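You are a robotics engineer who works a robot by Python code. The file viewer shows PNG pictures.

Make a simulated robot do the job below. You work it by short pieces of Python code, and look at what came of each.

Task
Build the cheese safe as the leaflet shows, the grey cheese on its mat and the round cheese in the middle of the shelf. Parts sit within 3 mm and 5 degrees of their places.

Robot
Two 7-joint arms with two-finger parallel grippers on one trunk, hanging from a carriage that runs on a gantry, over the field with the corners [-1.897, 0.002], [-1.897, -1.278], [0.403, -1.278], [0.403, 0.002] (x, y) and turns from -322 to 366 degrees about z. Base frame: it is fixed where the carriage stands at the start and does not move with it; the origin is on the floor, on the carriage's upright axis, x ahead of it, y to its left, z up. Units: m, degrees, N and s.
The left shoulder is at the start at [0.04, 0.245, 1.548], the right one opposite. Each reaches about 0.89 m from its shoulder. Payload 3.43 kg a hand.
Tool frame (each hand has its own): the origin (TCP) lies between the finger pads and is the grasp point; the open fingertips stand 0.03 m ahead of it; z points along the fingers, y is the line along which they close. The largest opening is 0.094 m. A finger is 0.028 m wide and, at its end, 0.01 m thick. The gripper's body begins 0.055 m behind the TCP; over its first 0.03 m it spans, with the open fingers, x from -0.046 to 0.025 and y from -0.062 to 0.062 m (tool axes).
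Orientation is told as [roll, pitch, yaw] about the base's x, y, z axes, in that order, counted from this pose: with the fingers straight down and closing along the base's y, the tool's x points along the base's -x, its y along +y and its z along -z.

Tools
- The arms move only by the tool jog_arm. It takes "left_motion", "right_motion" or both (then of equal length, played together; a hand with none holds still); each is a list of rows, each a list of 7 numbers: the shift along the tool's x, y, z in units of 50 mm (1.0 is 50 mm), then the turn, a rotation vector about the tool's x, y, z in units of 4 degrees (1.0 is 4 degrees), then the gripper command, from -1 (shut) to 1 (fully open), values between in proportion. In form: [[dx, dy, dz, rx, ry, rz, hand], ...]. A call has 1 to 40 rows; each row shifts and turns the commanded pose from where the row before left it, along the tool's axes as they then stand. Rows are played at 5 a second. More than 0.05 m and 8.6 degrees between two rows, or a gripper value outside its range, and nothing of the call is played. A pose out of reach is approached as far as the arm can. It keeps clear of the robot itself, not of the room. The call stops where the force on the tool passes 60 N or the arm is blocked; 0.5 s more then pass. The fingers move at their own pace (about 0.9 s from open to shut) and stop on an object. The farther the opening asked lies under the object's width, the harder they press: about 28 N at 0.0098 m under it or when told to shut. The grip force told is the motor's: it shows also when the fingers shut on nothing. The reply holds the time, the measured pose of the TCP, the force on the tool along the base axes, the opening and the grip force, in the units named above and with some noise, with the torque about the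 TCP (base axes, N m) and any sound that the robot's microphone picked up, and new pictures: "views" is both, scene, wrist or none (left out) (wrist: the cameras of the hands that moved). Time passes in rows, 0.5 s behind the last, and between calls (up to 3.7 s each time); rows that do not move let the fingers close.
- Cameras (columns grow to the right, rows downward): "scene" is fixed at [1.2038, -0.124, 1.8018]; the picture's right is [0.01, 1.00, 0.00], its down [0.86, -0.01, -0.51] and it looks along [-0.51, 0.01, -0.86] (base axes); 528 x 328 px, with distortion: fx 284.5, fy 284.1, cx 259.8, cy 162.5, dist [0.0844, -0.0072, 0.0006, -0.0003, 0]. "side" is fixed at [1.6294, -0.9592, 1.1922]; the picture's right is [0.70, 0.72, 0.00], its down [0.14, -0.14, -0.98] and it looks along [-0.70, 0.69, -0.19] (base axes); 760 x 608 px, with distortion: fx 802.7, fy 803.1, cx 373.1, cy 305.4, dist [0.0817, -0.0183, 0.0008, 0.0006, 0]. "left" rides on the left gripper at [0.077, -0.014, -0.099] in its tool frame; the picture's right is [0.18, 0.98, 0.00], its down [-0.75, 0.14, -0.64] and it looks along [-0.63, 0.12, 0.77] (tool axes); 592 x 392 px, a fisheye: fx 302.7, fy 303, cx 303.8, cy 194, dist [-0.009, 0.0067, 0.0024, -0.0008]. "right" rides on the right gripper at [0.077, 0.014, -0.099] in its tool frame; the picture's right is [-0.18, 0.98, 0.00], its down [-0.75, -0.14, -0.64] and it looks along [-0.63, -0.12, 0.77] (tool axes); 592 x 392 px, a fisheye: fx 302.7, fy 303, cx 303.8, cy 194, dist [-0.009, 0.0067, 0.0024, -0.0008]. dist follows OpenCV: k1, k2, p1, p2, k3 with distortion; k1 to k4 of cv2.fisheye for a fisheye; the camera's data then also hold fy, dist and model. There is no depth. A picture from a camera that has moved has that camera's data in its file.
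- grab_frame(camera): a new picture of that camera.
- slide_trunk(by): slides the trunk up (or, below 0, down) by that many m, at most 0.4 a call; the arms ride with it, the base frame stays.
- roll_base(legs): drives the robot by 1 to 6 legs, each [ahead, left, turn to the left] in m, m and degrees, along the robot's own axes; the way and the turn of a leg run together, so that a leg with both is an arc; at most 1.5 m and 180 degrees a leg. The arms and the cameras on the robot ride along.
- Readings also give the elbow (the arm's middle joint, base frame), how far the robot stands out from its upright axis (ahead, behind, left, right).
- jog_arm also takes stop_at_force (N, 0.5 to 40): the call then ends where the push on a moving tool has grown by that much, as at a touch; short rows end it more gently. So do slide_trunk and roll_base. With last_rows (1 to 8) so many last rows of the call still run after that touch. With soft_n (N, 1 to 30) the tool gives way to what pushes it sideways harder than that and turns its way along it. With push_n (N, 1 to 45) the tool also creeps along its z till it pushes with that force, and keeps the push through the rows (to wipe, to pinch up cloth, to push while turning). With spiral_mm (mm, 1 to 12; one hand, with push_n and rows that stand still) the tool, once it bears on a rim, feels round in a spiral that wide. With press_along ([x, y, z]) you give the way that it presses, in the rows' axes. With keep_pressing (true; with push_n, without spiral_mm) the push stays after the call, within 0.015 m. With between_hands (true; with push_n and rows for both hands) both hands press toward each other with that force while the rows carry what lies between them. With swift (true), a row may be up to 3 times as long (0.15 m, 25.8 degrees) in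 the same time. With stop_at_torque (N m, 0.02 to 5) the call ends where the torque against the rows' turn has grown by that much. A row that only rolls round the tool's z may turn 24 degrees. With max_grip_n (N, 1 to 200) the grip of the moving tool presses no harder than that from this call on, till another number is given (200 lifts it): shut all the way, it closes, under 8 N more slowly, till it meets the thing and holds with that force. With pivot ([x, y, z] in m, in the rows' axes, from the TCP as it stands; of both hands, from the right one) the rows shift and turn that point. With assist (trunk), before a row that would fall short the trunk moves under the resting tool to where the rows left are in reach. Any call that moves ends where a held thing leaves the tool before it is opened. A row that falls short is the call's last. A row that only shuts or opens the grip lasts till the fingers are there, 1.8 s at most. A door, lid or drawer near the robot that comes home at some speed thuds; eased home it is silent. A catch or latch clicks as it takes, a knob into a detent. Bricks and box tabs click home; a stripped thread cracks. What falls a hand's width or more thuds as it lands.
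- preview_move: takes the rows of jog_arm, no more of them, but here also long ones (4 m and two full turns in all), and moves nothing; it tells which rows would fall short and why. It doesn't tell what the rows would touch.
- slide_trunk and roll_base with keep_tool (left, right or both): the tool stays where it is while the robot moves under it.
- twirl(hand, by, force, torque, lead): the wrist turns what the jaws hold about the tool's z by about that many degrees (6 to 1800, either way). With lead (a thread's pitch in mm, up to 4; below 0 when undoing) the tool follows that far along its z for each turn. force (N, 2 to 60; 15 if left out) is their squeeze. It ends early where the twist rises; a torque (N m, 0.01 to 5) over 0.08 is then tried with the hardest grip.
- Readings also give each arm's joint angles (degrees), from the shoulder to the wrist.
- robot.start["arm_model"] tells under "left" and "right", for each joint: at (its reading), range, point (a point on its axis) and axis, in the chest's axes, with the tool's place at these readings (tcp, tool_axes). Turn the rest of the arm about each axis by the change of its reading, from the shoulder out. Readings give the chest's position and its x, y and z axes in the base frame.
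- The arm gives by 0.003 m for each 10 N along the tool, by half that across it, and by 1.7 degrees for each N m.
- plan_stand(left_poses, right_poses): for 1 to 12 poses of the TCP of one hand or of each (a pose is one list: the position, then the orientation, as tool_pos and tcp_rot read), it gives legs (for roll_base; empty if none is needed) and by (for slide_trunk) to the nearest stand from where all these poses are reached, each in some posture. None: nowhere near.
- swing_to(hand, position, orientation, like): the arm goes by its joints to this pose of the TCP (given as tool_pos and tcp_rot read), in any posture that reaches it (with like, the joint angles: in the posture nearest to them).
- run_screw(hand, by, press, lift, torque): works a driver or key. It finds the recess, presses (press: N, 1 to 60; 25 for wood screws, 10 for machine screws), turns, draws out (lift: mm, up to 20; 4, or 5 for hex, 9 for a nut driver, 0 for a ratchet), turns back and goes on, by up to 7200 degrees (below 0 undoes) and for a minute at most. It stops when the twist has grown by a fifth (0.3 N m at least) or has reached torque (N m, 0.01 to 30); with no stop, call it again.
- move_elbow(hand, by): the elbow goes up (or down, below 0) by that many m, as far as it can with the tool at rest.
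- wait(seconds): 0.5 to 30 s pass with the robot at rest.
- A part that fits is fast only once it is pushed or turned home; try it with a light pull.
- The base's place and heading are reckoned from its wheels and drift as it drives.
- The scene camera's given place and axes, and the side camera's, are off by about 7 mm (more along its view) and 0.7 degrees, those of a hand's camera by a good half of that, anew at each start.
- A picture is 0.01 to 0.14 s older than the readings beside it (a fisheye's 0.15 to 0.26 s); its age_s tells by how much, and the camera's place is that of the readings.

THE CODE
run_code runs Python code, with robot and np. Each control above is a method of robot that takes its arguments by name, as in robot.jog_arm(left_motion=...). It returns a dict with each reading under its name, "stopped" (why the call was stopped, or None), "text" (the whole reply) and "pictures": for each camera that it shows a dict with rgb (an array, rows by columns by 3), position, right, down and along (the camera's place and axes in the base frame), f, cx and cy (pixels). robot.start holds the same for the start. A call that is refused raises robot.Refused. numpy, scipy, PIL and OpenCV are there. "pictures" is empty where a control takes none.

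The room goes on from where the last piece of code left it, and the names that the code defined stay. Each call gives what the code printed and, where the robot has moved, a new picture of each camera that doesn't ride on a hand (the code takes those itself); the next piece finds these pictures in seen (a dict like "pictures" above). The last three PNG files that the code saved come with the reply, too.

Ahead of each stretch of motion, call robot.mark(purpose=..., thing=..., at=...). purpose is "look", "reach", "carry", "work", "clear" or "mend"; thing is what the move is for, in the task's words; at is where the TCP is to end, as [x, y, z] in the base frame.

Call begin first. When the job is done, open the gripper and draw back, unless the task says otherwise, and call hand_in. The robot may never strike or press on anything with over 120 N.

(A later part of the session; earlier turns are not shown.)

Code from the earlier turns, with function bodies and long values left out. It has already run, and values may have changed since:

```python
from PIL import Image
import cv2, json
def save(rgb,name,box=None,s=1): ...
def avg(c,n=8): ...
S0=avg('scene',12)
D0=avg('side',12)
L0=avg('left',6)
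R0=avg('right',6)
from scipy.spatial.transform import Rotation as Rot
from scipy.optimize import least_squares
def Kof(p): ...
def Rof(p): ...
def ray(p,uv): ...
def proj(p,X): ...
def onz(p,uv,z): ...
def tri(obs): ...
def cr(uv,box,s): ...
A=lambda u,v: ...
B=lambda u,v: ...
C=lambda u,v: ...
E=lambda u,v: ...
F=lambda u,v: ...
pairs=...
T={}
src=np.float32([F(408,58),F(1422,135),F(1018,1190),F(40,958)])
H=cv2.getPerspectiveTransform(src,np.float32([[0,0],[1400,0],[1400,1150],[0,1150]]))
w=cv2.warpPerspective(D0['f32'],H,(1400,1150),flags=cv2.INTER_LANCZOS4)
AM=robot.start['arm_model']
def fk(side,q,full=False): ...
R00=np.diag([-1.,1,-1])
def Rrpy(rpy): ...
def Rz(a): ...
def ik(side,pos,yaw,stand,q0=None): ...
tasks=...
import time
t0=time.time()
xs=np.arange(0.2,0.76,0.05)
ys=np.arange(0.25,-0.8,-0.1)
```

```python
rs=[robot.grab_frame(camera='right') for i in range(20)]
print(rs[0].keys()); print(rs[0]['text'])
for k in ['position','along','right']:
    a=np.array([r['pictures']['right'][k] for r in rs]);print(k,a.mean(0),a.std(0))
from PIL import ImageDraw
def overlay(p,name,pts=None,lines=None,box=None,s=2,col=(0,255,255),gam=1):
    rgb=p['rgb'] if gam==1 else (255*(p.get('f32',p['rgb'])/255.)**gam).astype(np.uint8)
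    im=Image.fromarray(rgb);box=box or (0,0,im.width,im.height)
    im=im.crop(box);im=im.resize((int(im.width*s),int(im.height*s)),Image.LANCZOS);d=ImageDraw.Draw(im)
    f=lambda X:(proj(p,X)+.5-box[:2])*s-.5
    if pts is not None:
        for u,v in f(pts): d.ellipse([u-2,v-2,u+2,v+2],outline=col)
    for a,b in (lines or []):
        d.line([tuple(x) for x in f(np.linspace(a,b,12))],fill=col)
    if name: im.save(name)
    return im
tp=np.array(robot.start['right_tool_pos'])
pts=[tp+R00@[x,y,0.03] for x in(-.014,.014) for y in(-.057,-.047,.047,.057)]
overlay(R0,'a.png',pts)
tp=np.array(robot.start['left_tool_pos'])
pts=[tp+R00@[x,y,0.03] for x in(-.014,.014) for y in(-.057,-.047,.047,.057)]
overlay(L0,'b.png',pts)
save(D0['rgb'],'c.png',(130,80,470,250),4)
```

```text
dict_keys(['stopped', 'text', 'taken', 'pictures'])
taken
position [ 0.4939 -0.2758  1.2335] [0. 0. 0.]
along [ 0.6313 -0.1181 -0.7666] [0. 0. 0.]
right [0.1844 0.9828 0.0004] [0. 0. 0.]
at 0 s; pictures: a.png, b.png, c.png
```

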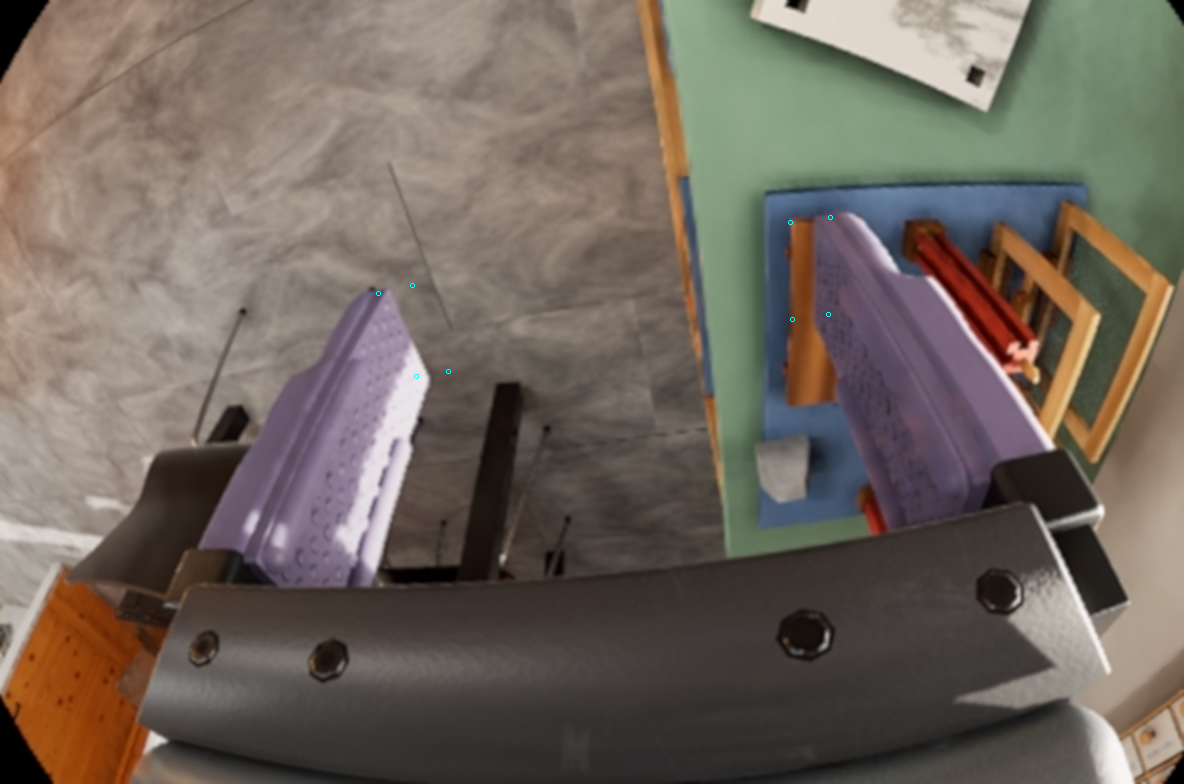

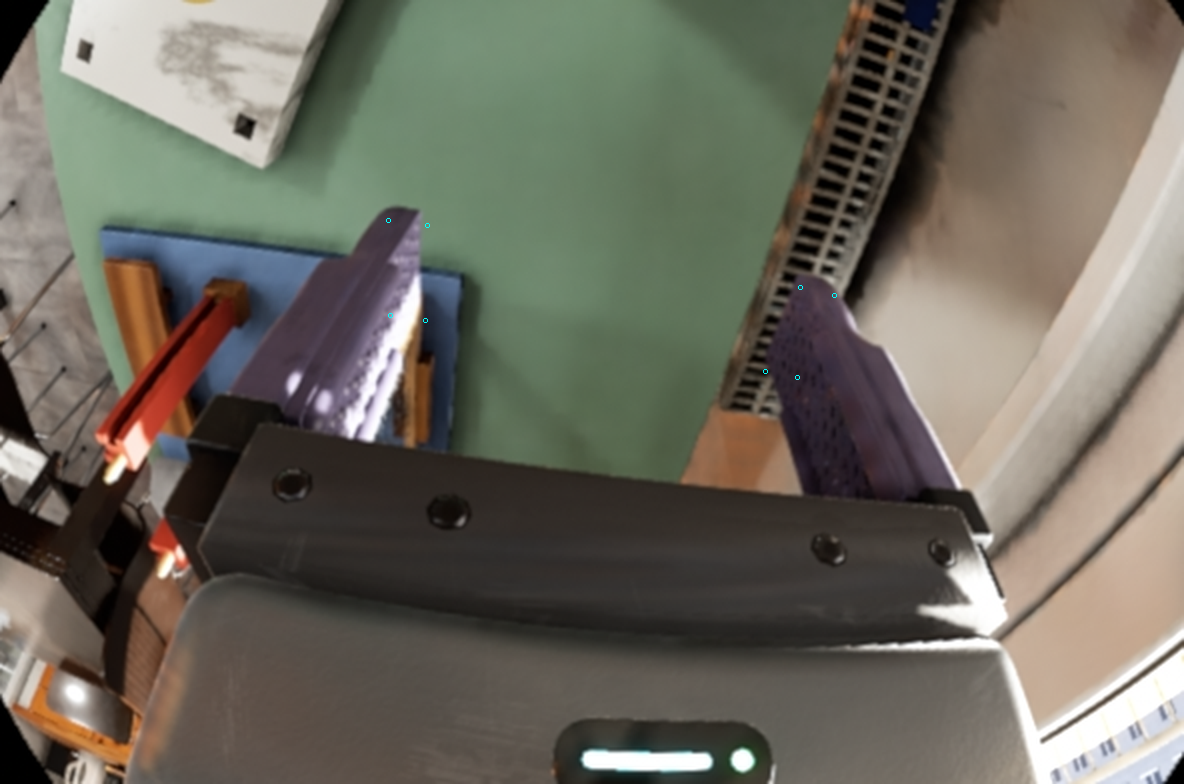

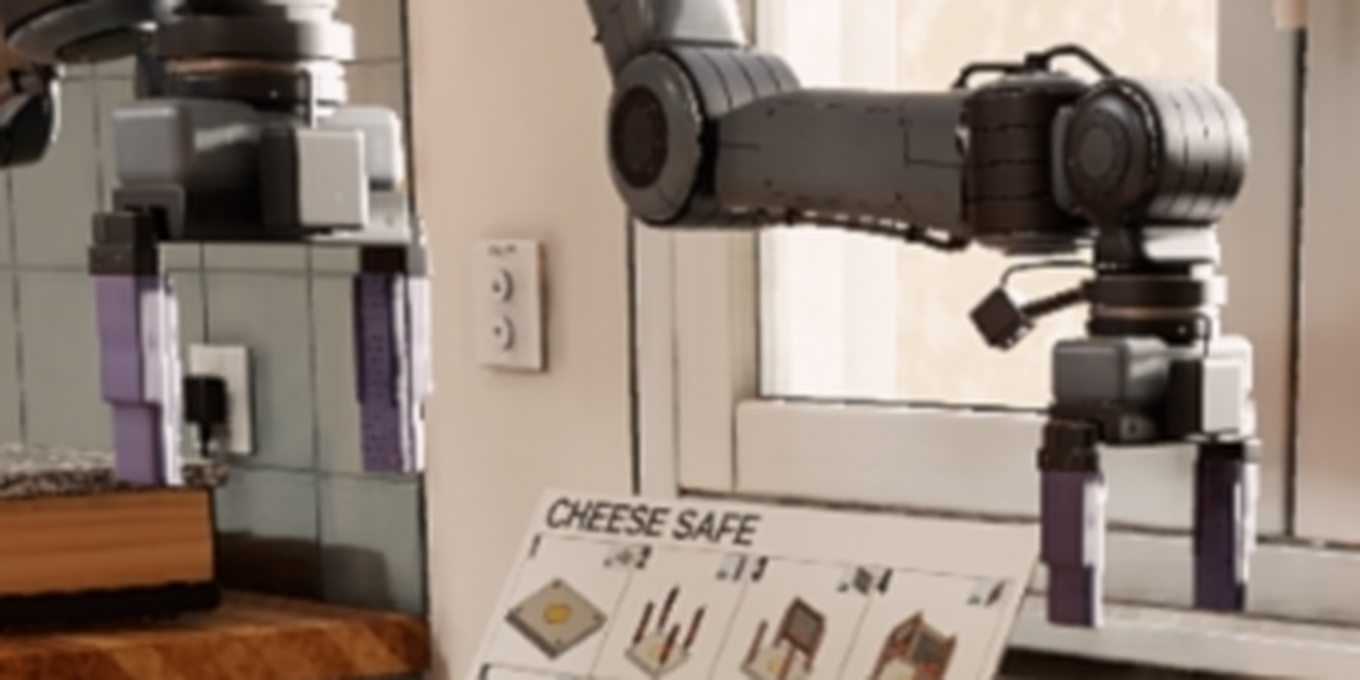

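```python
print('sill',tri([(S0,(450,273)),(D0,(722,268))]))
print('table corner',tri([(S0,(230,52)),(D0,(56,333))]))
print(onz(S0,[(404,325),(352,110),(215,325)],0.797))
print(onz(S0,[A(872,757),A(872,868),A(920,815)],0.83))
for z in [1.547,1.45,1.4,1.35]:
    print(z,ik('left',(1.02,.15,.835),-92,(.403,-.04,0,z)))
save(D0['rgb'],'a.png',(560,350,670,450),10)
save(S0['rgb'],'b.png',(300,230,360,300),14)
```

```text
sill (array([1.0701, 0.3764, 0.9921]), array([0.0099, 0.0099]))
table corner (array([-0.0718, -0.2603,  0.7978]), array([0.0046, 0.0046]))
[[ 1.1719  0.3049  0.797 ]
 [ 0.3293  0.3091  0.797 ]
 [ 1.1709 -0.258   0.797 ]]
[[0.9901 0.1224 0.83  ]
 [1.0382 0.1147 0.83  ]
 [1.0156 0.1402 0.83  ]]
1.547 (array([ 41.6353,  -3.7054,  -4.1208,  10.2954,   0.0299, -46.8159, -86.491 ]), np.float64(0.07065005099421934), np.float64(8.295355223224547))
1.45 (array([ 47.9833,  -4.1345,  -3.7181,  10.5364,  -0.0067, -57.4264, -86.4429]), np.float64(0.014357781781862734), np.float64(8.536403044663565))
1.4 (array([ 43.5833,   0.1446, -10.4583,  27.3798, -20.951 , -69.2   , -64.7943]), np.float64(2.757519435857854e-05), np.float64(23.14458624124954))
1.35 (array([ 45.7186,   4.4182, -14.5613,  33.8013, -49.1796, -72.1388, -37.0167]), np.float64(6.34651210139918e-06), np.float64(27.418248169980636))
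at 0 s; pictures: a.png, b.png
```

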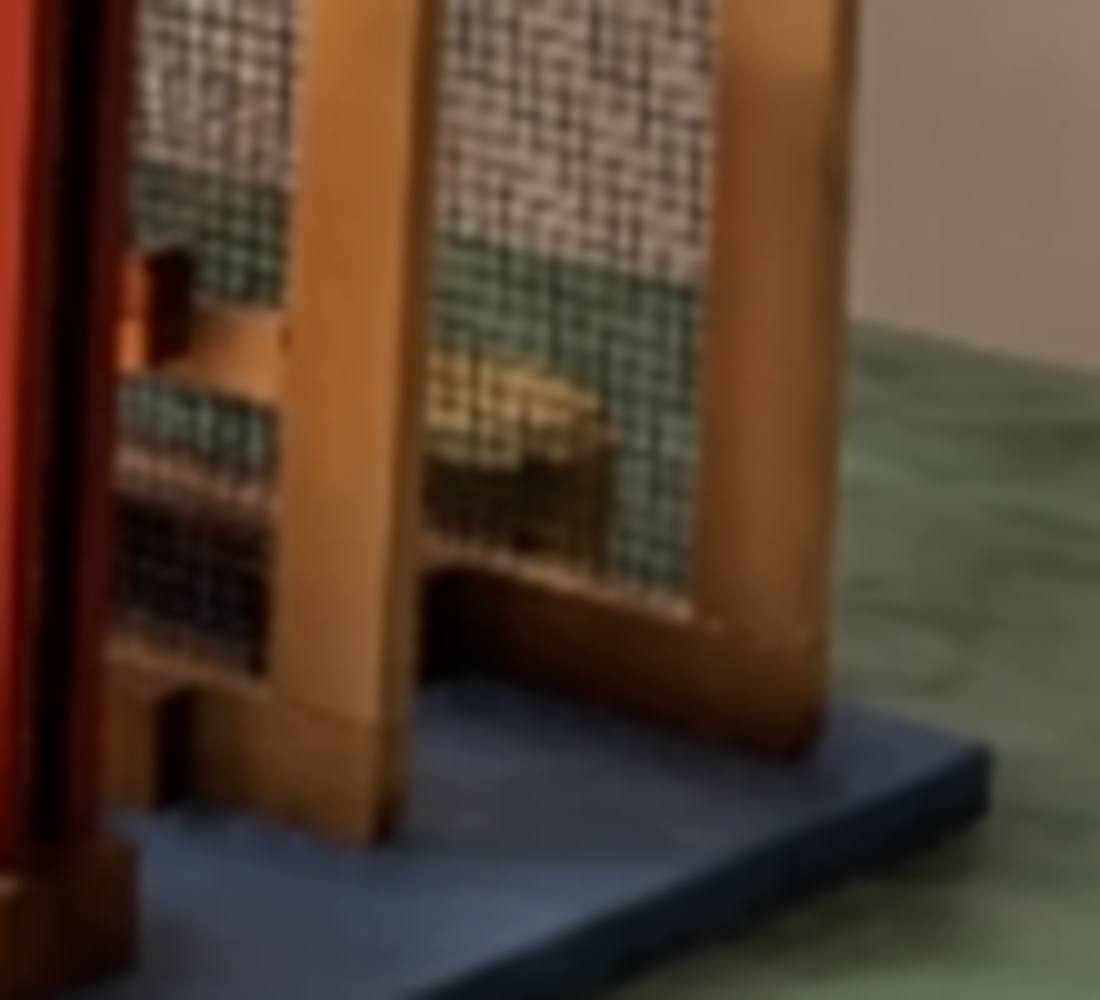

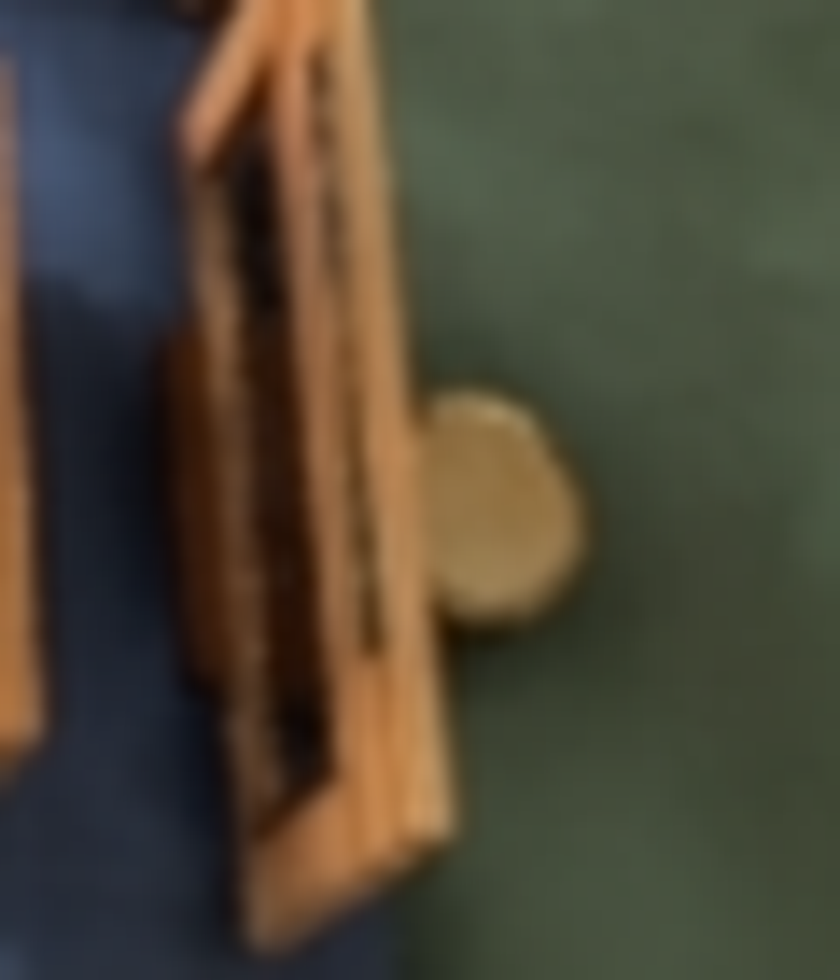

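```python
V={'S0':S0,'D0':D0,'L0':L0,'R0':R0}
LOG=[robot.start]
L0['rd']=R0['rd']=robot.start
def snap(name,c,n=5):
    p=avg(c,n);p['rd']=LOG[-1];V[name]=p;return p
robot.mark(purpose='reach',thing='round cheese',at=[1.015,0.117,0.835])
r=robot.roll_base(legs=[[0.4,-0.04,0]]);LOG.append(r);print(r['text'])
snap('L1','left');snap('R1','right');snap('S1','scene');snap('D1','side')
for k in ['L1','R1']: print(V[k]['position'],V[k]['along'],V[k]['right'])
overlay(V['L1'],'a.png');overlay(V['R1'],'b.png')
```

```text
clock: 2.7
left_tool_pos: [0.9605, 0.1649, 1.0429]
left_tcp_rot: [0.0, 0.0, 0.0]
left_ft_force: [0.6, 0.3, -0.1]
left_wrist_torque: [-0.01, 0.0, 0.02]
left_opening: 0.0939
left_grip_force: 0.1
left_joint angles: [23.1, -1.8, -4.5, 69.3, 2.2, -92.5, 2.7]
left_elbow: [0.5991, 0.1946, 1.2478]
right_tool_pos: [0.9706, -0.3303, 1.1338]
right_tcp_rot: [-0.1, 0.0, 0.0]
right_ft_force: [0.3, 0.2, -0.5]
right_wrist_torque: [0.0, -0.02, 0.03]
right_opening: 0.0941
right_grip_force: 0.1
right_joint angles: [29.2, -2.5, 17.9, 76.0, -39.1, -107.1, 23.3]
right_elbow: [0.6288, -0.2837, 1.2653]
trunk travel left (down, up): [-0.781, 0.0]
robot x, y, heading: [0.3955, -0.0434, 0.0]
stands out: [0.623, 0.094, 0.305, 0.372]
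chest position: [0.3978, -0.042, 1.5482]
chest axes: [[1.0, 0.0, 0.0001], [0.0, 1.0, 0.0], [-0.0001, 0.0, 1.0]]
[0.8823 0.1489 1.1431] [ 0.6307  0.1181 -0.7669] [-0.185   0.9827 -0.0009]
[ 0.8926 -0.3162  1.2346] [ 0.6314 -0.1175 -0.7665] [0.1834 0.983  0.0003]
at 3 s; pictures: scene, side, a.png, b.png
```

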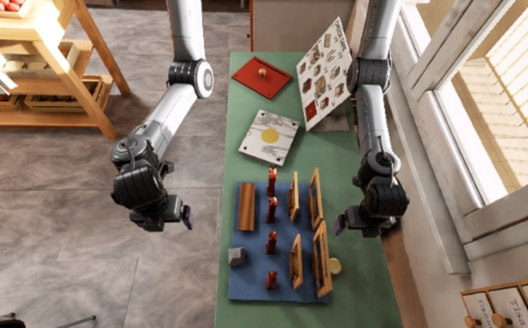

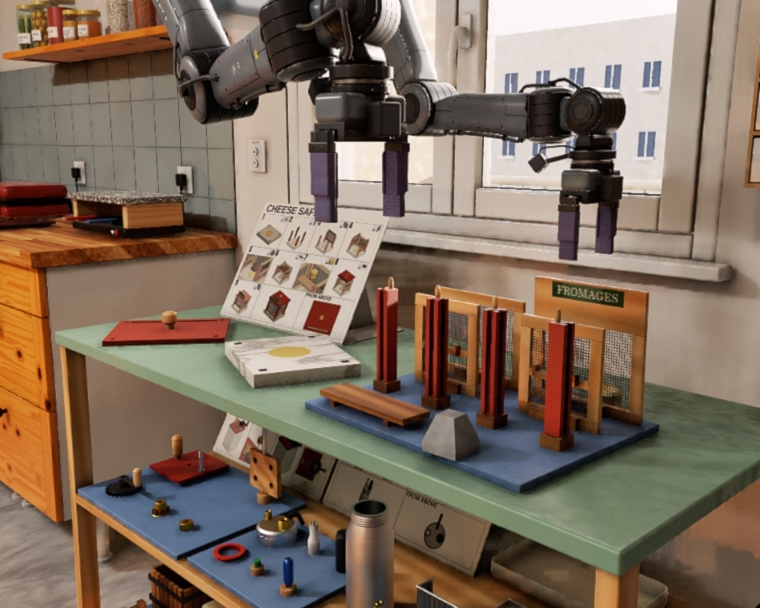

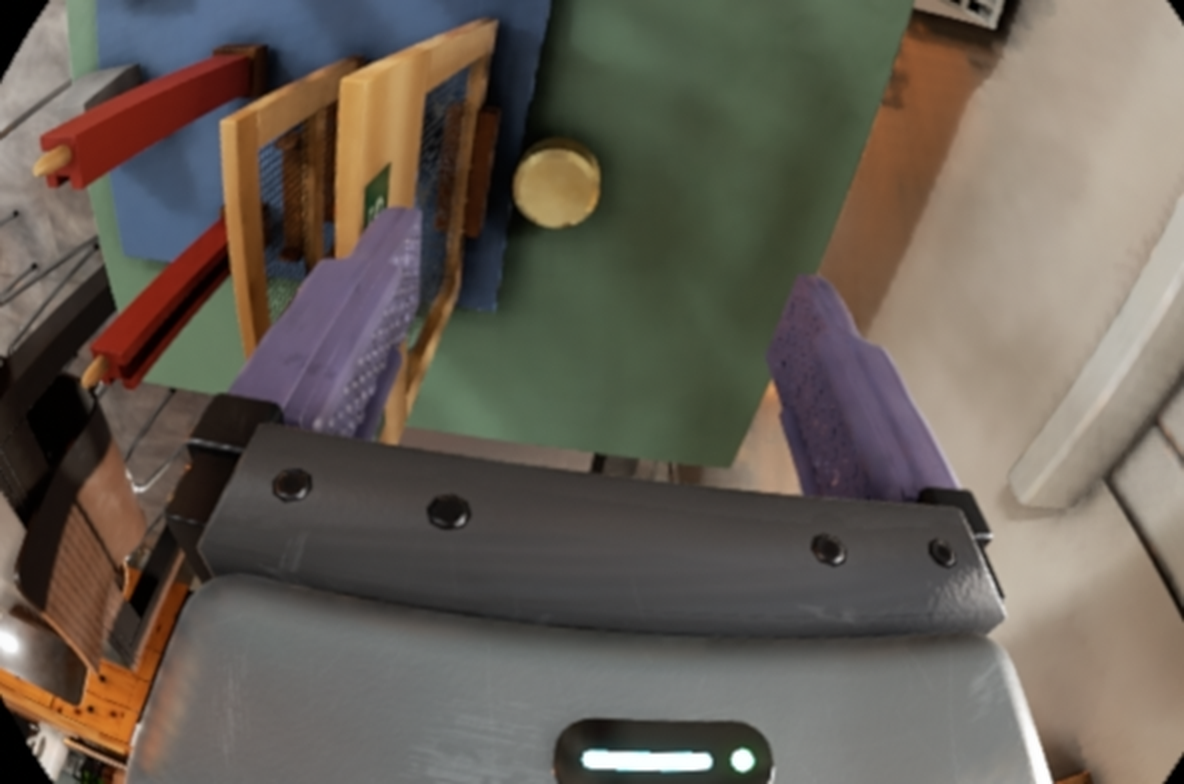

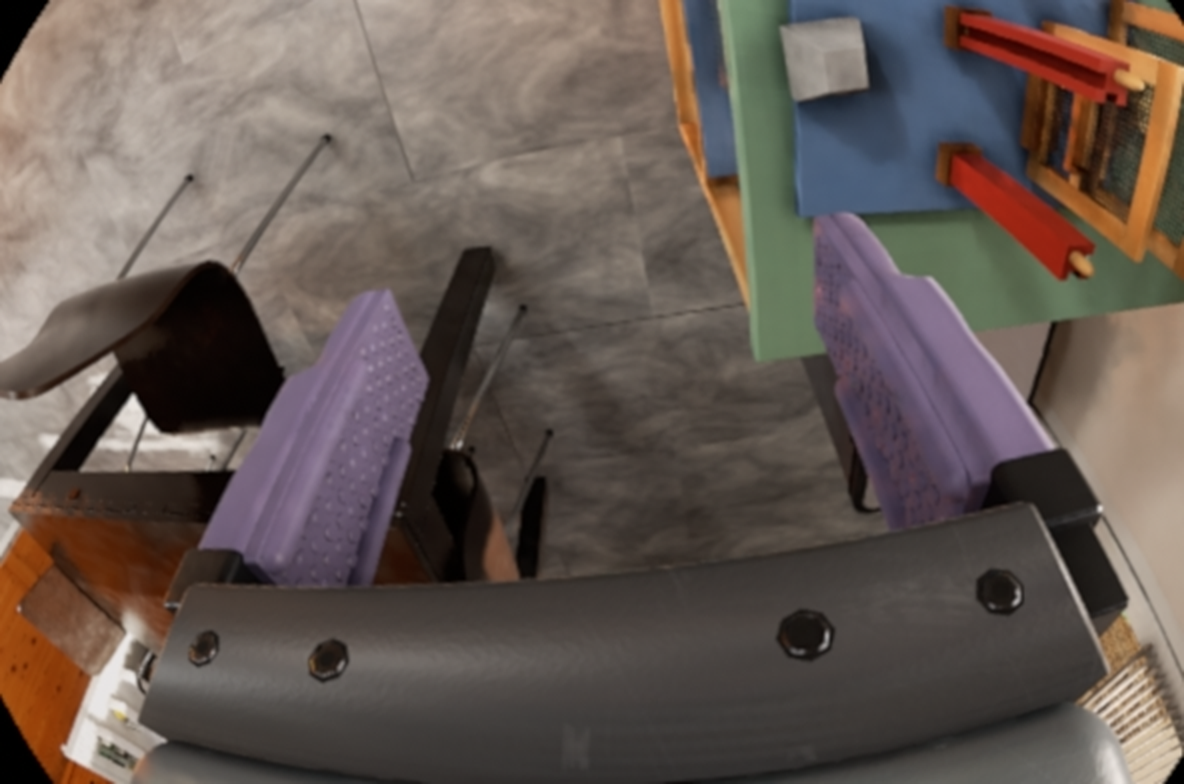

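```python
def tiles(items,name,cols=3):
    ims=[overlay(V[v] if isinstance(v,str) else v,None,box=b,s=s,**(k[0] if k else {})) for v,b,s,*k in items]
    w=max(i.width for i in ims);h=max(i.height for i in ims);rows=(len(ims)+cols-1)//cols
    o=Image.new('RGB',(w*cols,h*rows))
    for i,im in enumerate(ims): o.paste(im,((i%cols)*w,(i//cols)*h))
    o.save(name)
tiles([('D1',(300,130,420,235),6),('D1',(530,170,650,275),6)],'a.png',2)
tiles([('R1',(90,130,240,310),5),('R1',(390,95,540,275),5)],'b.png',2)
tiles([('L1',(105,90,235,230),5),('L1',(365,125,495,265),5)],'c.png',2)
```

```text
at 3 s; pictures: a.png, b.png, c.png
```

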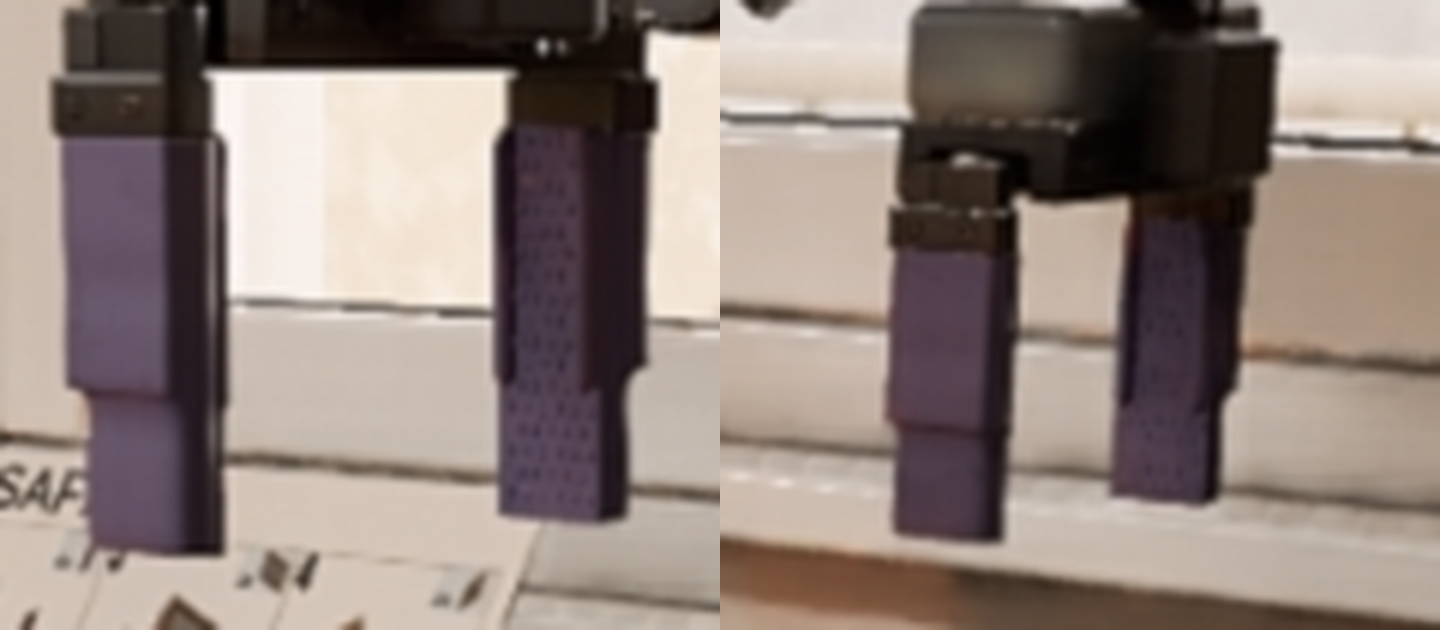

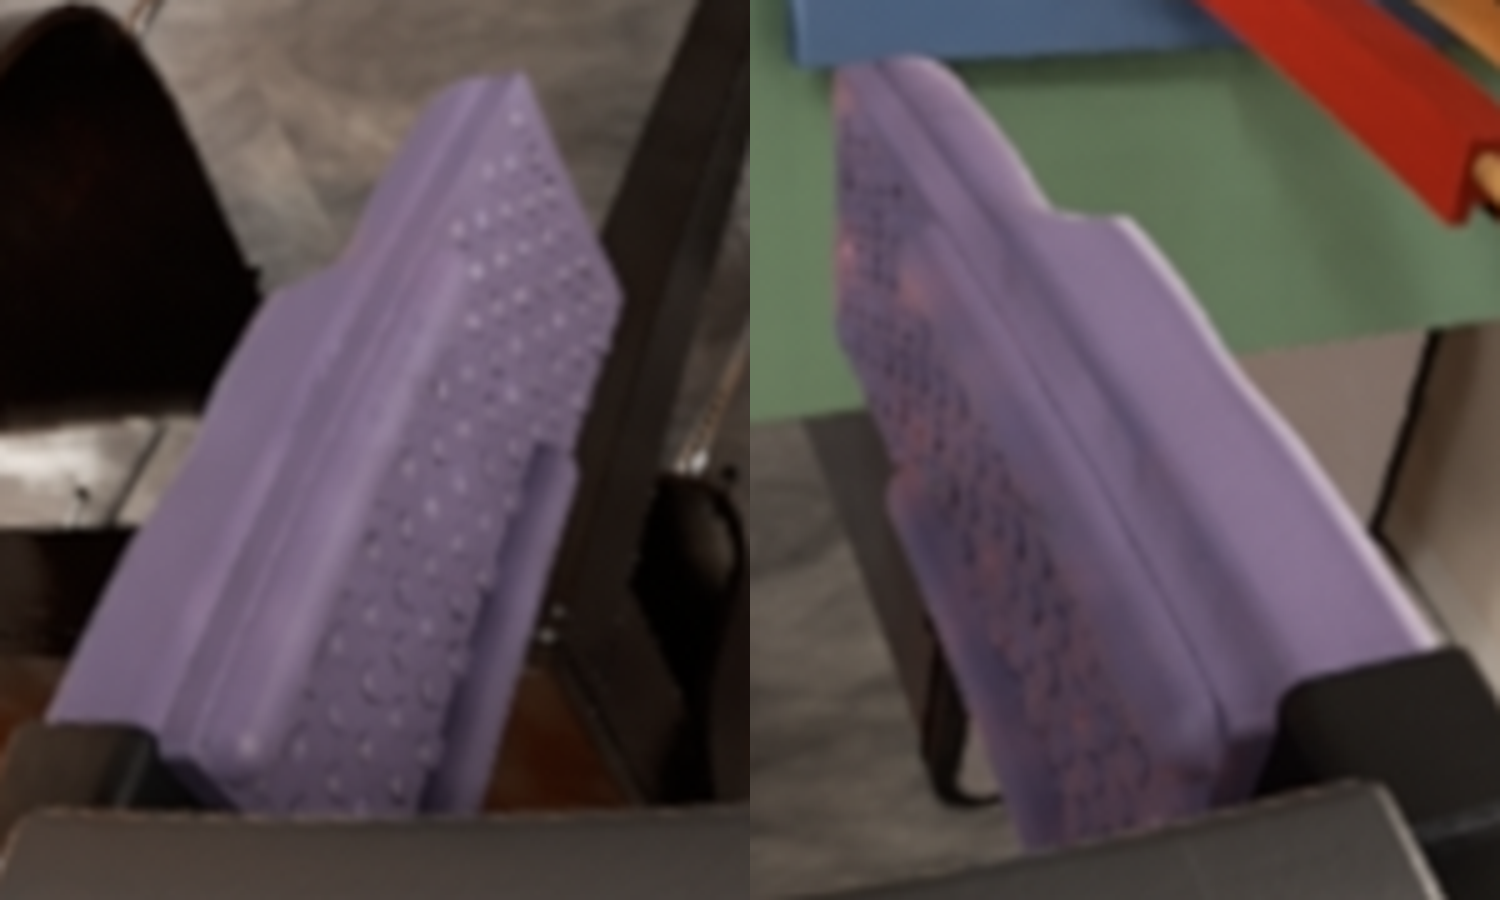

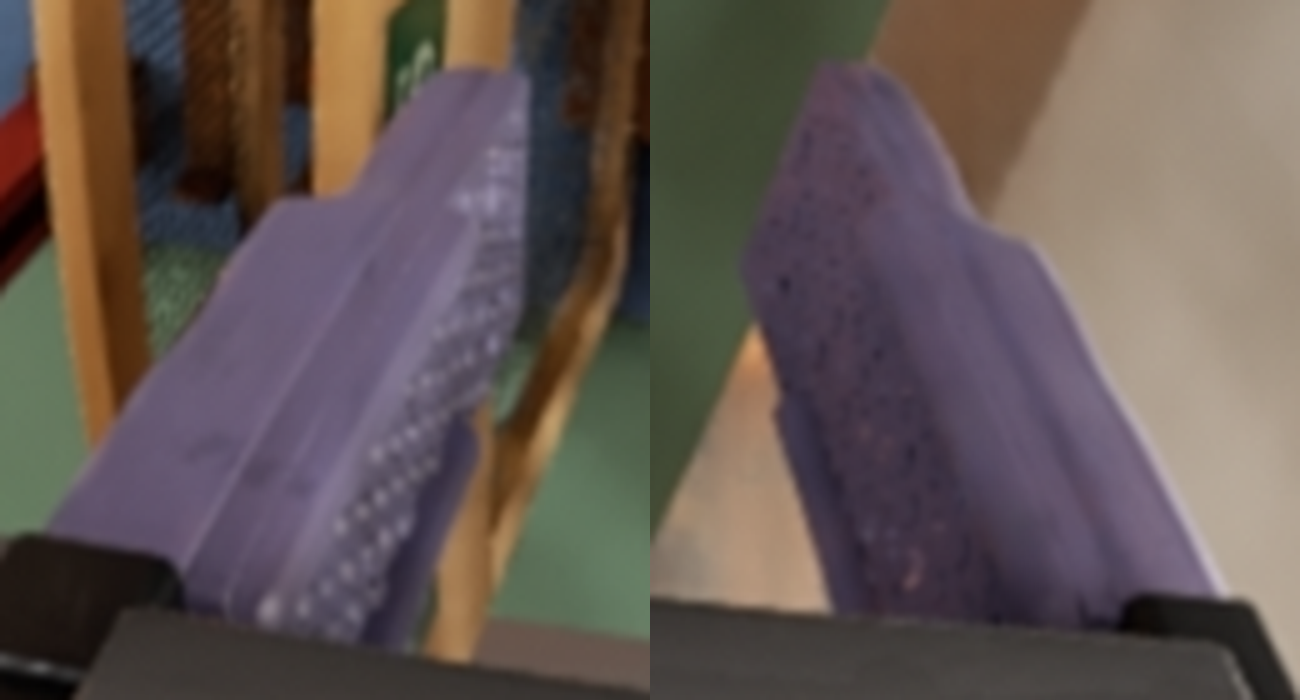

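```python
def rv(v): return cv2.Rodrigues(np.array(v,float))[0]
def T4(R,t): M=np.eye(4);M[:3,:3]=R;M[:3,3]=t;return M
def D6(d): return T4(rv(np.array(d[3:])*1e-3),np.array(d[:3])*1e-3)   # mm, mrad
def ap(M,X): return np.array(X,float)@M[:3,:3].T+M[:3,3]
inv=np.linalg.inv
NOM={'R':T4(Rof(dict(right=[-.1842,.9829,0],down=[-.7535,-.1412,-.6421],along=[-.6311,-.1183,.7666])),[.0775,.0145,-.0995]),
     'L':T4(Rof(dict(right=[.1842,.9829,0],down=[-.7535,.1412,-.6421],along=[-.6311,.1183,.7666])),[.0775,-.0145,-.0995])}
SIDE={'R':'right','L':'left'}
def tcp_meas(n):
    p=V[n];h=n[0];M=T4(Rof(p),p['position'])@inv(NOM[h]);rd=p['rd']
    t=np.array(rd[SIDE[h]+'_tool_pos']);R=Rrpy(rd[SIDE[h]+'_tcp_rot'])
    return T4(Rot.from_matrix([R,M[:3,:3]]).mean().as_matrix(),(t+M[:3,3])/2)
for n in V: V[n]['stand']=int(n[1])
G=lambda u,v:cr((u,v),(0,0),2)
OB=[]
def add(v,f,**k):
    for n,uv in k.items(): OB.append((v,n,f(*uv)))
for n,a,c in pairs:
    if n not in('knob','lf1'): OB+= [('S0',n,a),('D0',n,c)]
add('S0',A,p1=(457,135),p2=(457,335),p3=(452,577),p4=(432,857),tPM=(128,1043),tPP=(828,1066),tMM=(190,220),shPM=(193,560),shPP=(303,563),shMM=(215,232),sAM=(600,150),sAP=(613,408),sBM=(620,590),sBP=(642,922),bkM=(748,120),bkP=(783,478),drM=(795,495),drP=(848,975),rc=(868,813))
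add('D0',C,p1=(385,68),p2=(572,100),p3=(798,144),p4=(1051,191),tPM=(902,905),tPP=(1455,660),tMM=(42,570),shPM=(432,643),shPP=(538,603),shMM=(100,520),sAM=(488,133),sAP=(733,180),sBM=(915,215),sBP=(1235,275),bkM=(578,105),bkP=(917,168),drM=(967,66),drP=(1412,128))
add('L0',G,c4=(62,69),c3=(265,167),h4=(85,50),h3=(245,126),tMM=(103,230),tMP=(462,277),p1=(108,482),shMM=(106,262))
add('R0',G,c4=(753,15),c3=(987,110),h3=(975,75),tMM=(766,197),tMP=(1086,188),tPM=(760,527),shMM=(791,221),shPM=(788,404),p1=(1037,379),sAM=(1094,316),bkM=(1166,286))
add('L1',G,p3=(35,173),p4=(85,387),sBM=(228,121),drM=(348,79),tPP=(496,309),tPM=(122,256),rc=(556,188))
add('R1',G,p3=(1143,87),p4=(1090,274),tPM=(802,215),sBP=(1138,259),sBM=(1177,68))
c5=lambda b,ox=0,s=5:(lambda u,v:cr((u-ox,v),b,s))
FO=[('R1','R1',1,-1,c5((90,130))(522,72)),('R1','R1',-1,-1,c5((90,130))(625,297)),('R1','R1',1,1,c5((390,95),750)(835,66)),('R1','R1',-1,1,c5((390,95),750)(838,338)),
('L1','L1',1,-1,c5((105,90))(528,73)),('L1','L1',-1,-1,c5((105,90))(523,322)),('L1','L1',1,1,c5((365,125),650)(820,62)),('L1','L1',-1,1,c5((365,125),650)(740,268)),
('D1','R1',1,1,c5((300,130),0,6)(499,516)),('D1','R1',-1,1,c5((300,130),0,6)(598,522)),('D1','R1',-1,-1,c5((300,130),0,6)(224,553)),
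('D1','L1',1,1,c5((530,170),720,6)(1112,495)),('D1','L1',-1,1,c5((530,170),720,6)(1203,504)),('D1','L1',-1,-1,c5((530,170),720,6)(1003,538)),
('D0','R0',1,1,c5((130,80),0,4)(362,470)),('D0','R0',-1,-1,c5((130,80),0,4)(181,485)),('D0','L0',1,1,c5((130,80),0,4)(1193,608)),('D0','L0',-1,-1,c5((130,80),0,4)(1103,626))]
# generic parameter store: value, prior mean, prior sigma
PV={};PM={};PS={}
def par(n,v,s,m=None):
    PV[n]=np.array(v,float).ravel();PM[n]=PV[n].copy() if m is None else np.array(m,float);PS[n]=np.ones(len(PV[n]))*np.array(s,float)
for n in 'SD': par('cam'+n,np.zeros(6),[7,7,20,12,12,12])
for n in 'LR': par('cam'+n,np.zeros(6),[4,4,12,8,8,8])
par('st0',np.zeros(3),[.01,.01,.01]);par('st1',np.zeros(3),[3,3,4])
par('fin',[13.5,47.5,30],[.7,1,.5])
def regview(n,stand=None):
    p=V[n]
    if stand is not None: p['stand']=stand
    if n[0] in 'LR': p['tcp']=tcp_meas(n);par('v'+n,np.zeros(6),[.7,.7,.7,1.2,1.2,1.2])
    p['T']=T4(Rof(p),p['position'])
for n in V: regview(n)
def STM(s):
    a=PV['st%d'%s];c=np.array([.6,-.07,0]);R=rv([0,0,a[2]*1e-3]);return T4(R,c-R@c+[a[0]*1e-3,a[1]*1e-3,0])
def tcpT(n): return STM(V[n]['stand'])@V[n]['tcp']@D6(PV['v'+n])
def camT(n):
    h=n[0]
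    return (tcpT(n)@NOM[h] if h in 'LR' else V[n]['T'])@D6(PV['cam'+h])
def cam(n):
    M=camT(n);p=dict(V[n]);p.update(position=M[:3,3],right=M[:3,0],down=M[:3,1],along=M[:3,2]);return p
def solve(keys,fun,loss='soft_l1',fs=1.5,nfev=30):
    sz=[len(PV[k]) for k in keys];ix=np.r_[0,np.cumsum(sz)]
    m=np.concatenate([PM[k] for k in keys]);s=np.concatenate([PS[k] for k in keys])
    def st(x):
        for i,k in enumerate(keys): PV[k]=x[ix[i]:ix[i+1]].copy()
    def f(x):
        st(x);r=fun();r=np.sign(r)*fs*np.sqrt(2*(np.sqrt(1+(r/fs)**2)-1));return np.r_[r,(x-m)/s]
    o=least_squares(f,np.concatenate([PV[k] for k in keys]),x_scale='jac',max_nfev=nfev,diff_step=None);st(o.x)
    sd=np.sqrt(np.diag(inv(o.jac.T@o.jac)));return {k:sd[ix[i]:ix[i+1]] for i,k in enumerate(keys)}
names=sorted({n for v,n,uv in OB})
for n in names: par('x'+n,1000*tri([(V[v],uv) for v,m,uv in OB if m==n])[0],100)
def res_pts():
    cs={v:cam(v) for v in {o[0] for o in OB}};r=[]
    for v in sorted(cs):
        o=[x for x in OB if x[0]==v]
        r.append((proj(cs[v],[PV['x'+x[1]]/1000 for x in o])-[x[2] for x in o]).ravel()/.6)
    return np.concatenate(r)
def res_fin():
    return np.concatenate([(proj(cam(v),ap(tcpT(h),PV['fin']*[sx,sy,1]/1000))[0]-uv)/.6 for v,h,sx,sy,uv in FO])
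sd=solve(list(PV),lambda:np.r_[res_pts(),res_fin()])
for k in PV: print(k,PV[k].round(1),sd[k].round(1))
print(res_pts().std(),res_fin().round(1))
```

```text
camS [ 4.   1.1 -4.4 -1.2 14.7 -9.6] [4.3 3.7 3.6 3.4 4.  3.5]
camD [ 4.6  2.7  7.7 -4.9 -2.1 -0.6] [3.6 2.2 3.8 1.7 2.4 1.9]
camL [ 0.2  3.5 -0.6  3.7  1.9  4.3] [0.6 0.7 0.9 3.5 3.1 2.2]
camR [ 0.3 -3.7 15.8 -1.9  3.1 -2.1] [0.5 0.6 0.9 3.3 2.7 1.8]
st0 [ 0. -0. -0.] [0. 0. 0.]
st1 [-1.5  0.2 -0.4] [1.6 1.5 2.5]
fin [13.8 47.7 30. ] [0.2 0.3 0.5]
vL0 [-0.  -0.2 -0.   0.6 -0.1  0.2] [0.6 0.7 0.6 1.1 1.2 1.1]
vR0 [-0.   0.1 -0.1 -0.5 -0.3  0.1] [0.6 0.6 0.6 1.1 1.1 1.1]
vL1 [-0.1  0.2  0.  -0.6  0.1 -0. ] [0.6 0.7 0.6 1.2 1.2 1.1]
vR1 [ 0.2 -0.2 -0.   0.5  0.1 -0.1] [0.6 0.7 0.6 1.1 1.2 1.1]
xbkM [710.8  99.8 940.5] [1.3 1.5 1.3]
xbkP [895.5  93.6 940.5] [2.1 2.4 1.4]
xc1 [326.1 -92.3 805.5] [4.  2.7 2.3]
xc3 [623.8  -6.4 805.1] [1.2 1.1 1.3]
xc4 [ 548.4 -186.7  804. ] [1.2 1.2 1.4]
xdrM [920.   86.5 985.3] [1.7 1.5 1.1]
xdrP [1105.1   81.5  986. ] [2.1 2.4 1.3]
xh1 [352.3 -80.3 805.6] [3.9 2.7 2.2]
xh2 [409.6  57.6 805. ] [3.7 2.9 2.2]
xh3 [595.6 -19.3 806. ] [1.1 1.  1.3]
xh4 [ 537.2 -157.7  805.3] [1.3 1.3 1.4]
xlf2 [ 16.  100.  782.8] [6.4 4.  3. ]
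xlf3 [434.1 118.3 782.3] [3.7 3.1 2.3]
xmat [475.  -50.8 805.6] [3.3 2.6 2. ]
xp1 [740.5 -50.8 979.9] [1.1 1.  1. ]
xp2 [842.9 -53.8 979.3] [2.1 2.  1.3]
xp3 [953.2 -59.1 979. ] [1.7 1.5 0.9]
xp4 [1063.2  -71.8  979.3] [1.9 1.7 1. ]
xr1 [ -32.8 -111.6  791.4] [6.5 3.5 3. ]
xr2 [ 96.8  51.1 791.6] [5.6 3.6 2.8]
xr3 [221.4 -45.3 791.5] [4.7 3.  2.5]
xr4 [  92.4 -209.1  791.2] [5.5 3.  2.7]
xrc [1013.7  145.1  809.2] [2.2 1.7 3.8]
xsAM [728.1  24.2 941.3] [1.2 1.3 1.2]
xsAP [862.3  19.5 941.2] [2.1 2.2 1.4]
xsBM [947.7  16.3 939.7] [1.8 1.5 1.1]
xsBP [1081.    13.   941.1] [2.  1.9 1.2]
xshMM [ 704.9 -172.1  809. ] [1.4 1.2 1.4]
xshPM [ 890.5 -177.6  808.5] [1.8 1.4 1.3]
xshPP [ 892.2 -124.2  810.6] [2.4 2.2 1.6]
xtMM [ 688.9 -187.6  789.1] [1.4 1.2 1.4]
xtMP [699.3 128.9 789.9] [1.8 1.2 2.2]
xtPM [1106.  -201.8  789.6] [2.3 1.7 1.4]
xtPP [1117.2  115.4  789.2] [2.1 1.9 1.4]
0.6184225261651733 [ 0.3 -0.7 -0.2  1.   0.5  1.  -1.  -1.4 -0.3  1.5 -0.2 -1.8  1.2 -1.2 -0.6  0.7 -1.  -0.7 -0.3  0.2  0.4  0.7 -0.3 -0.2  0.4  0.   1.   0.6  0.6 -0.3  0.4
 -0.2  0.4 -0.7 -0.2  0. ]
at 3 s; pictures: none, as the robot has not moved
```

```python
def pose(p,yaw,lean=0):   # lean>0: wrist leans toward the camera side (tool +x)
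    return T4(Rrpy([0,0,yaw])@rv([0,-np.radians(lean),0]),p)
def meas(h,r=None):
    r=r or LOG[-1];return T4(Rrpy(r[SIDE[h]+'_tcp_rot']),r[SIDE[h]+'_tool_pos'])
def gv(o): return float(np.clip(o/0.094*2-1,-1,1))
GR={'L':1.,'R':1.}
CMD={'L':pose([.9603,.1642,1.0433],0),'R':pose([.9700,-.3305,1.1345],0)}
def path(T0,wps,step=.04,rstep=8.,blend=.03,nmin=2,ease=True):
    Ts=[T0]+wps;ds=[]
    for a,b in zip(Ts,Ts[1:]):
        ds.append(max(np.linalg.norm(b[:3,3]-a[:3,3])/step,np.degrees(Rot.from_matrix(a[:3,:3].T@b[:3,:3]).magnitude())/rstep,1e-4))
    cs=np.r_[0,np.cumsum(ds)];L=cs[-1]
    def at(s):
        i=int(np.clip(np.searchsorted(cs,s)-1,0,len(ds)-1));f=(s-cs[i])/ds[i];a,b=Ts[i],Ts[i+1]
        return a[:3,3]*(1-f)+b[:3,3]*f,a[:3,:3]@rv(Rot.from_matrix(a[:3,:3].T@b[:3,:3]).as_rotvec()*f)
    n=max(nmin,int(np.ceil(L)))
    while True:
        w=np.array([min(1,(i+1)/2.5,(n-i)/2.5) if ease else 1 for i in range(n)]);w=w/w.sum()*L
        if w.max()<=1.0001:break
        n+=1
    out=[]
    for s in np.cumsum(w):
        p,R=at(s)
        for j in range(1,len(cs)-1):
            b=min(blend/step,ds[j-1]/2,ds[j]/2)
            if abs(s-cs[j])<b:
                t=(s-cs[j]+b)/(2*b);p=(1-t)**2*at(cs[j]-b)[0]+2*t*(1-t)*Ts[j][:3,3]+t*t*at(cs[j]+b)[0]
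        out.append(T4(R,p))
    return out
def torows(T0,Ts,g):
    rows=[];g=np.ones(len(Ts))*g
    for Tn,gg in zip(Ts,g):
        D=inv(T0)@Tn;rows.append([float(x) for x in np.r_[D[:3,3]/.05,np.degrees(Rot.from_matrix(D[:3,:3]).as_rotvec())/4,gg]]);T0=Tn
    return rows
def rep(h,r=None):
    r=r or LOG[-1];s=SIDE[h];M=meas(h,r)
    print(h,'t',r['clock'],'pos',r[s+'_tool_pos'],'rot',r[s+'_tcp_rot'],'err mm',((M[:3,3]-CMD[h][:3,3])*1000).round(1),'F',r[s+'_ft_force'],'Tq',r[s+'_wrist_torque'],'open',r[s+'_opening'],r[s+'_grip_force'],'q',r[s+'_joint angles'],'trunk',r['trunk travel left (down, up)'][1],'stop',r['stopped'])
    known=set(robot.start.keys())
    for l in r['text'].split('\n'):
        if l.split(':')[0] not in known: print('   >',l)
def go(h,wps,grip=None,preview=False,pk={},hold=0,**kw):
    if isinstance(wps,np.ndarray): wps=[wps]
    Ts=path(CMD[h],wps,**pk);Ts+= [Ts[-1]]*hold;g=GR[h] if grip is None else grip
    rows=torows(CMD[h],Ts,g)
    if preview:
        r=robot.preview_move(**{SIDE[h]+'_motion':rows});print(len(rows),r['text']);return r
    r=robot.jog_arm(**{SIDE[h]+'_motion':rows},**kw);LOG.append(r);CMD[h]=Ts[-1];GR[h]=g;r['cmd']={k:v.copy() for k,v in CMD.items()};rep(h);return r
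def trunk(by,**kw):
    r=robot.slide_trunk(by=by,**kw);LOG.append(r)
    for h in 'LR':
        if kw.get('keep_tool') not in (SIDE[h],'both'): CMD[h]=CMD[h].copy();CMD[h][2,3]+=by
        rep(h)
    r['cmd']={k:v.copy() for k,v in CMD.items()};return r
W=pose([1.014,.157,1.035],-91.7,10);print(W)
go('L',W,gv(.075),preview=True)
```

```text
[[ 0.0292  0.9996 -0.0052  1.014 ]
 [ 0.9844 -0.0297 -0.1736  0.157 ]
 [-0.1736  0.     -0.9848  1.035 ]
 [ 0.      0.      0.      1.    ]]
14 every row is in reach
at 3 s; pictures: scene, side
```

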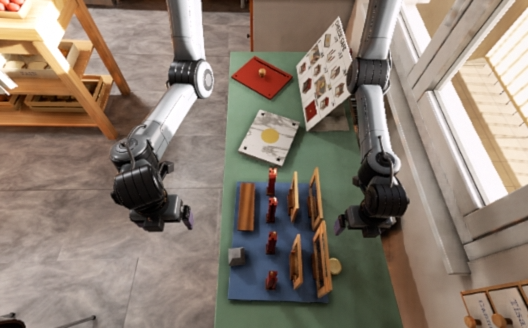

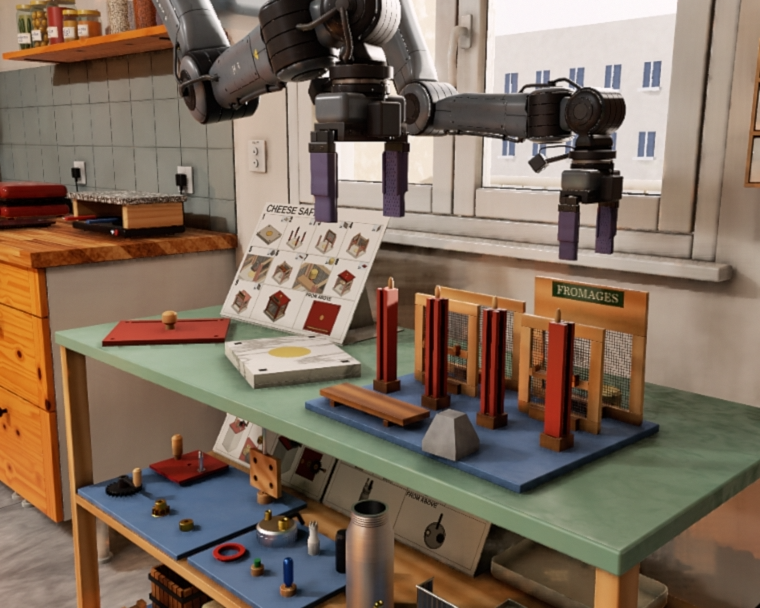

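```python
robot.mark(purpose='reach',thing='round cheese',at=[1.014,0.148,0.818])
go('L',W,gv(.075))
snap('L2','left');regview('L2',1);snap('D2','side',3);regview('D2',1)
overlay(cam('L2'),'a.png',[PV['x'+n]/1000 for n in names])
print(LOG[-1]['left_elbow'],LOG[-1]['right_elbow'])
```

```text
L t 6.0 pos [1.0152, 0.1575, 1.0348] rot [0.2, -10.1, -91.8] err mm [ 1.2  0.5 -0.2] F [0.4, 0.3, -0.2] Tq [0.03, 0.02, 0.02] open 0.0752 0.1 q [40.2, 1.3, 5.5, 39.9, -40.5, -78.5, -56.9] trunk 0.0 stop None
   > left joints allow a turn about the tool's z of: [150.0, -340.0]
[0.6773, 0.2139, 1.3105] [0.6284, -0.2846, 1.2668]
at 6 s; pictures: scene, side, a.png
```

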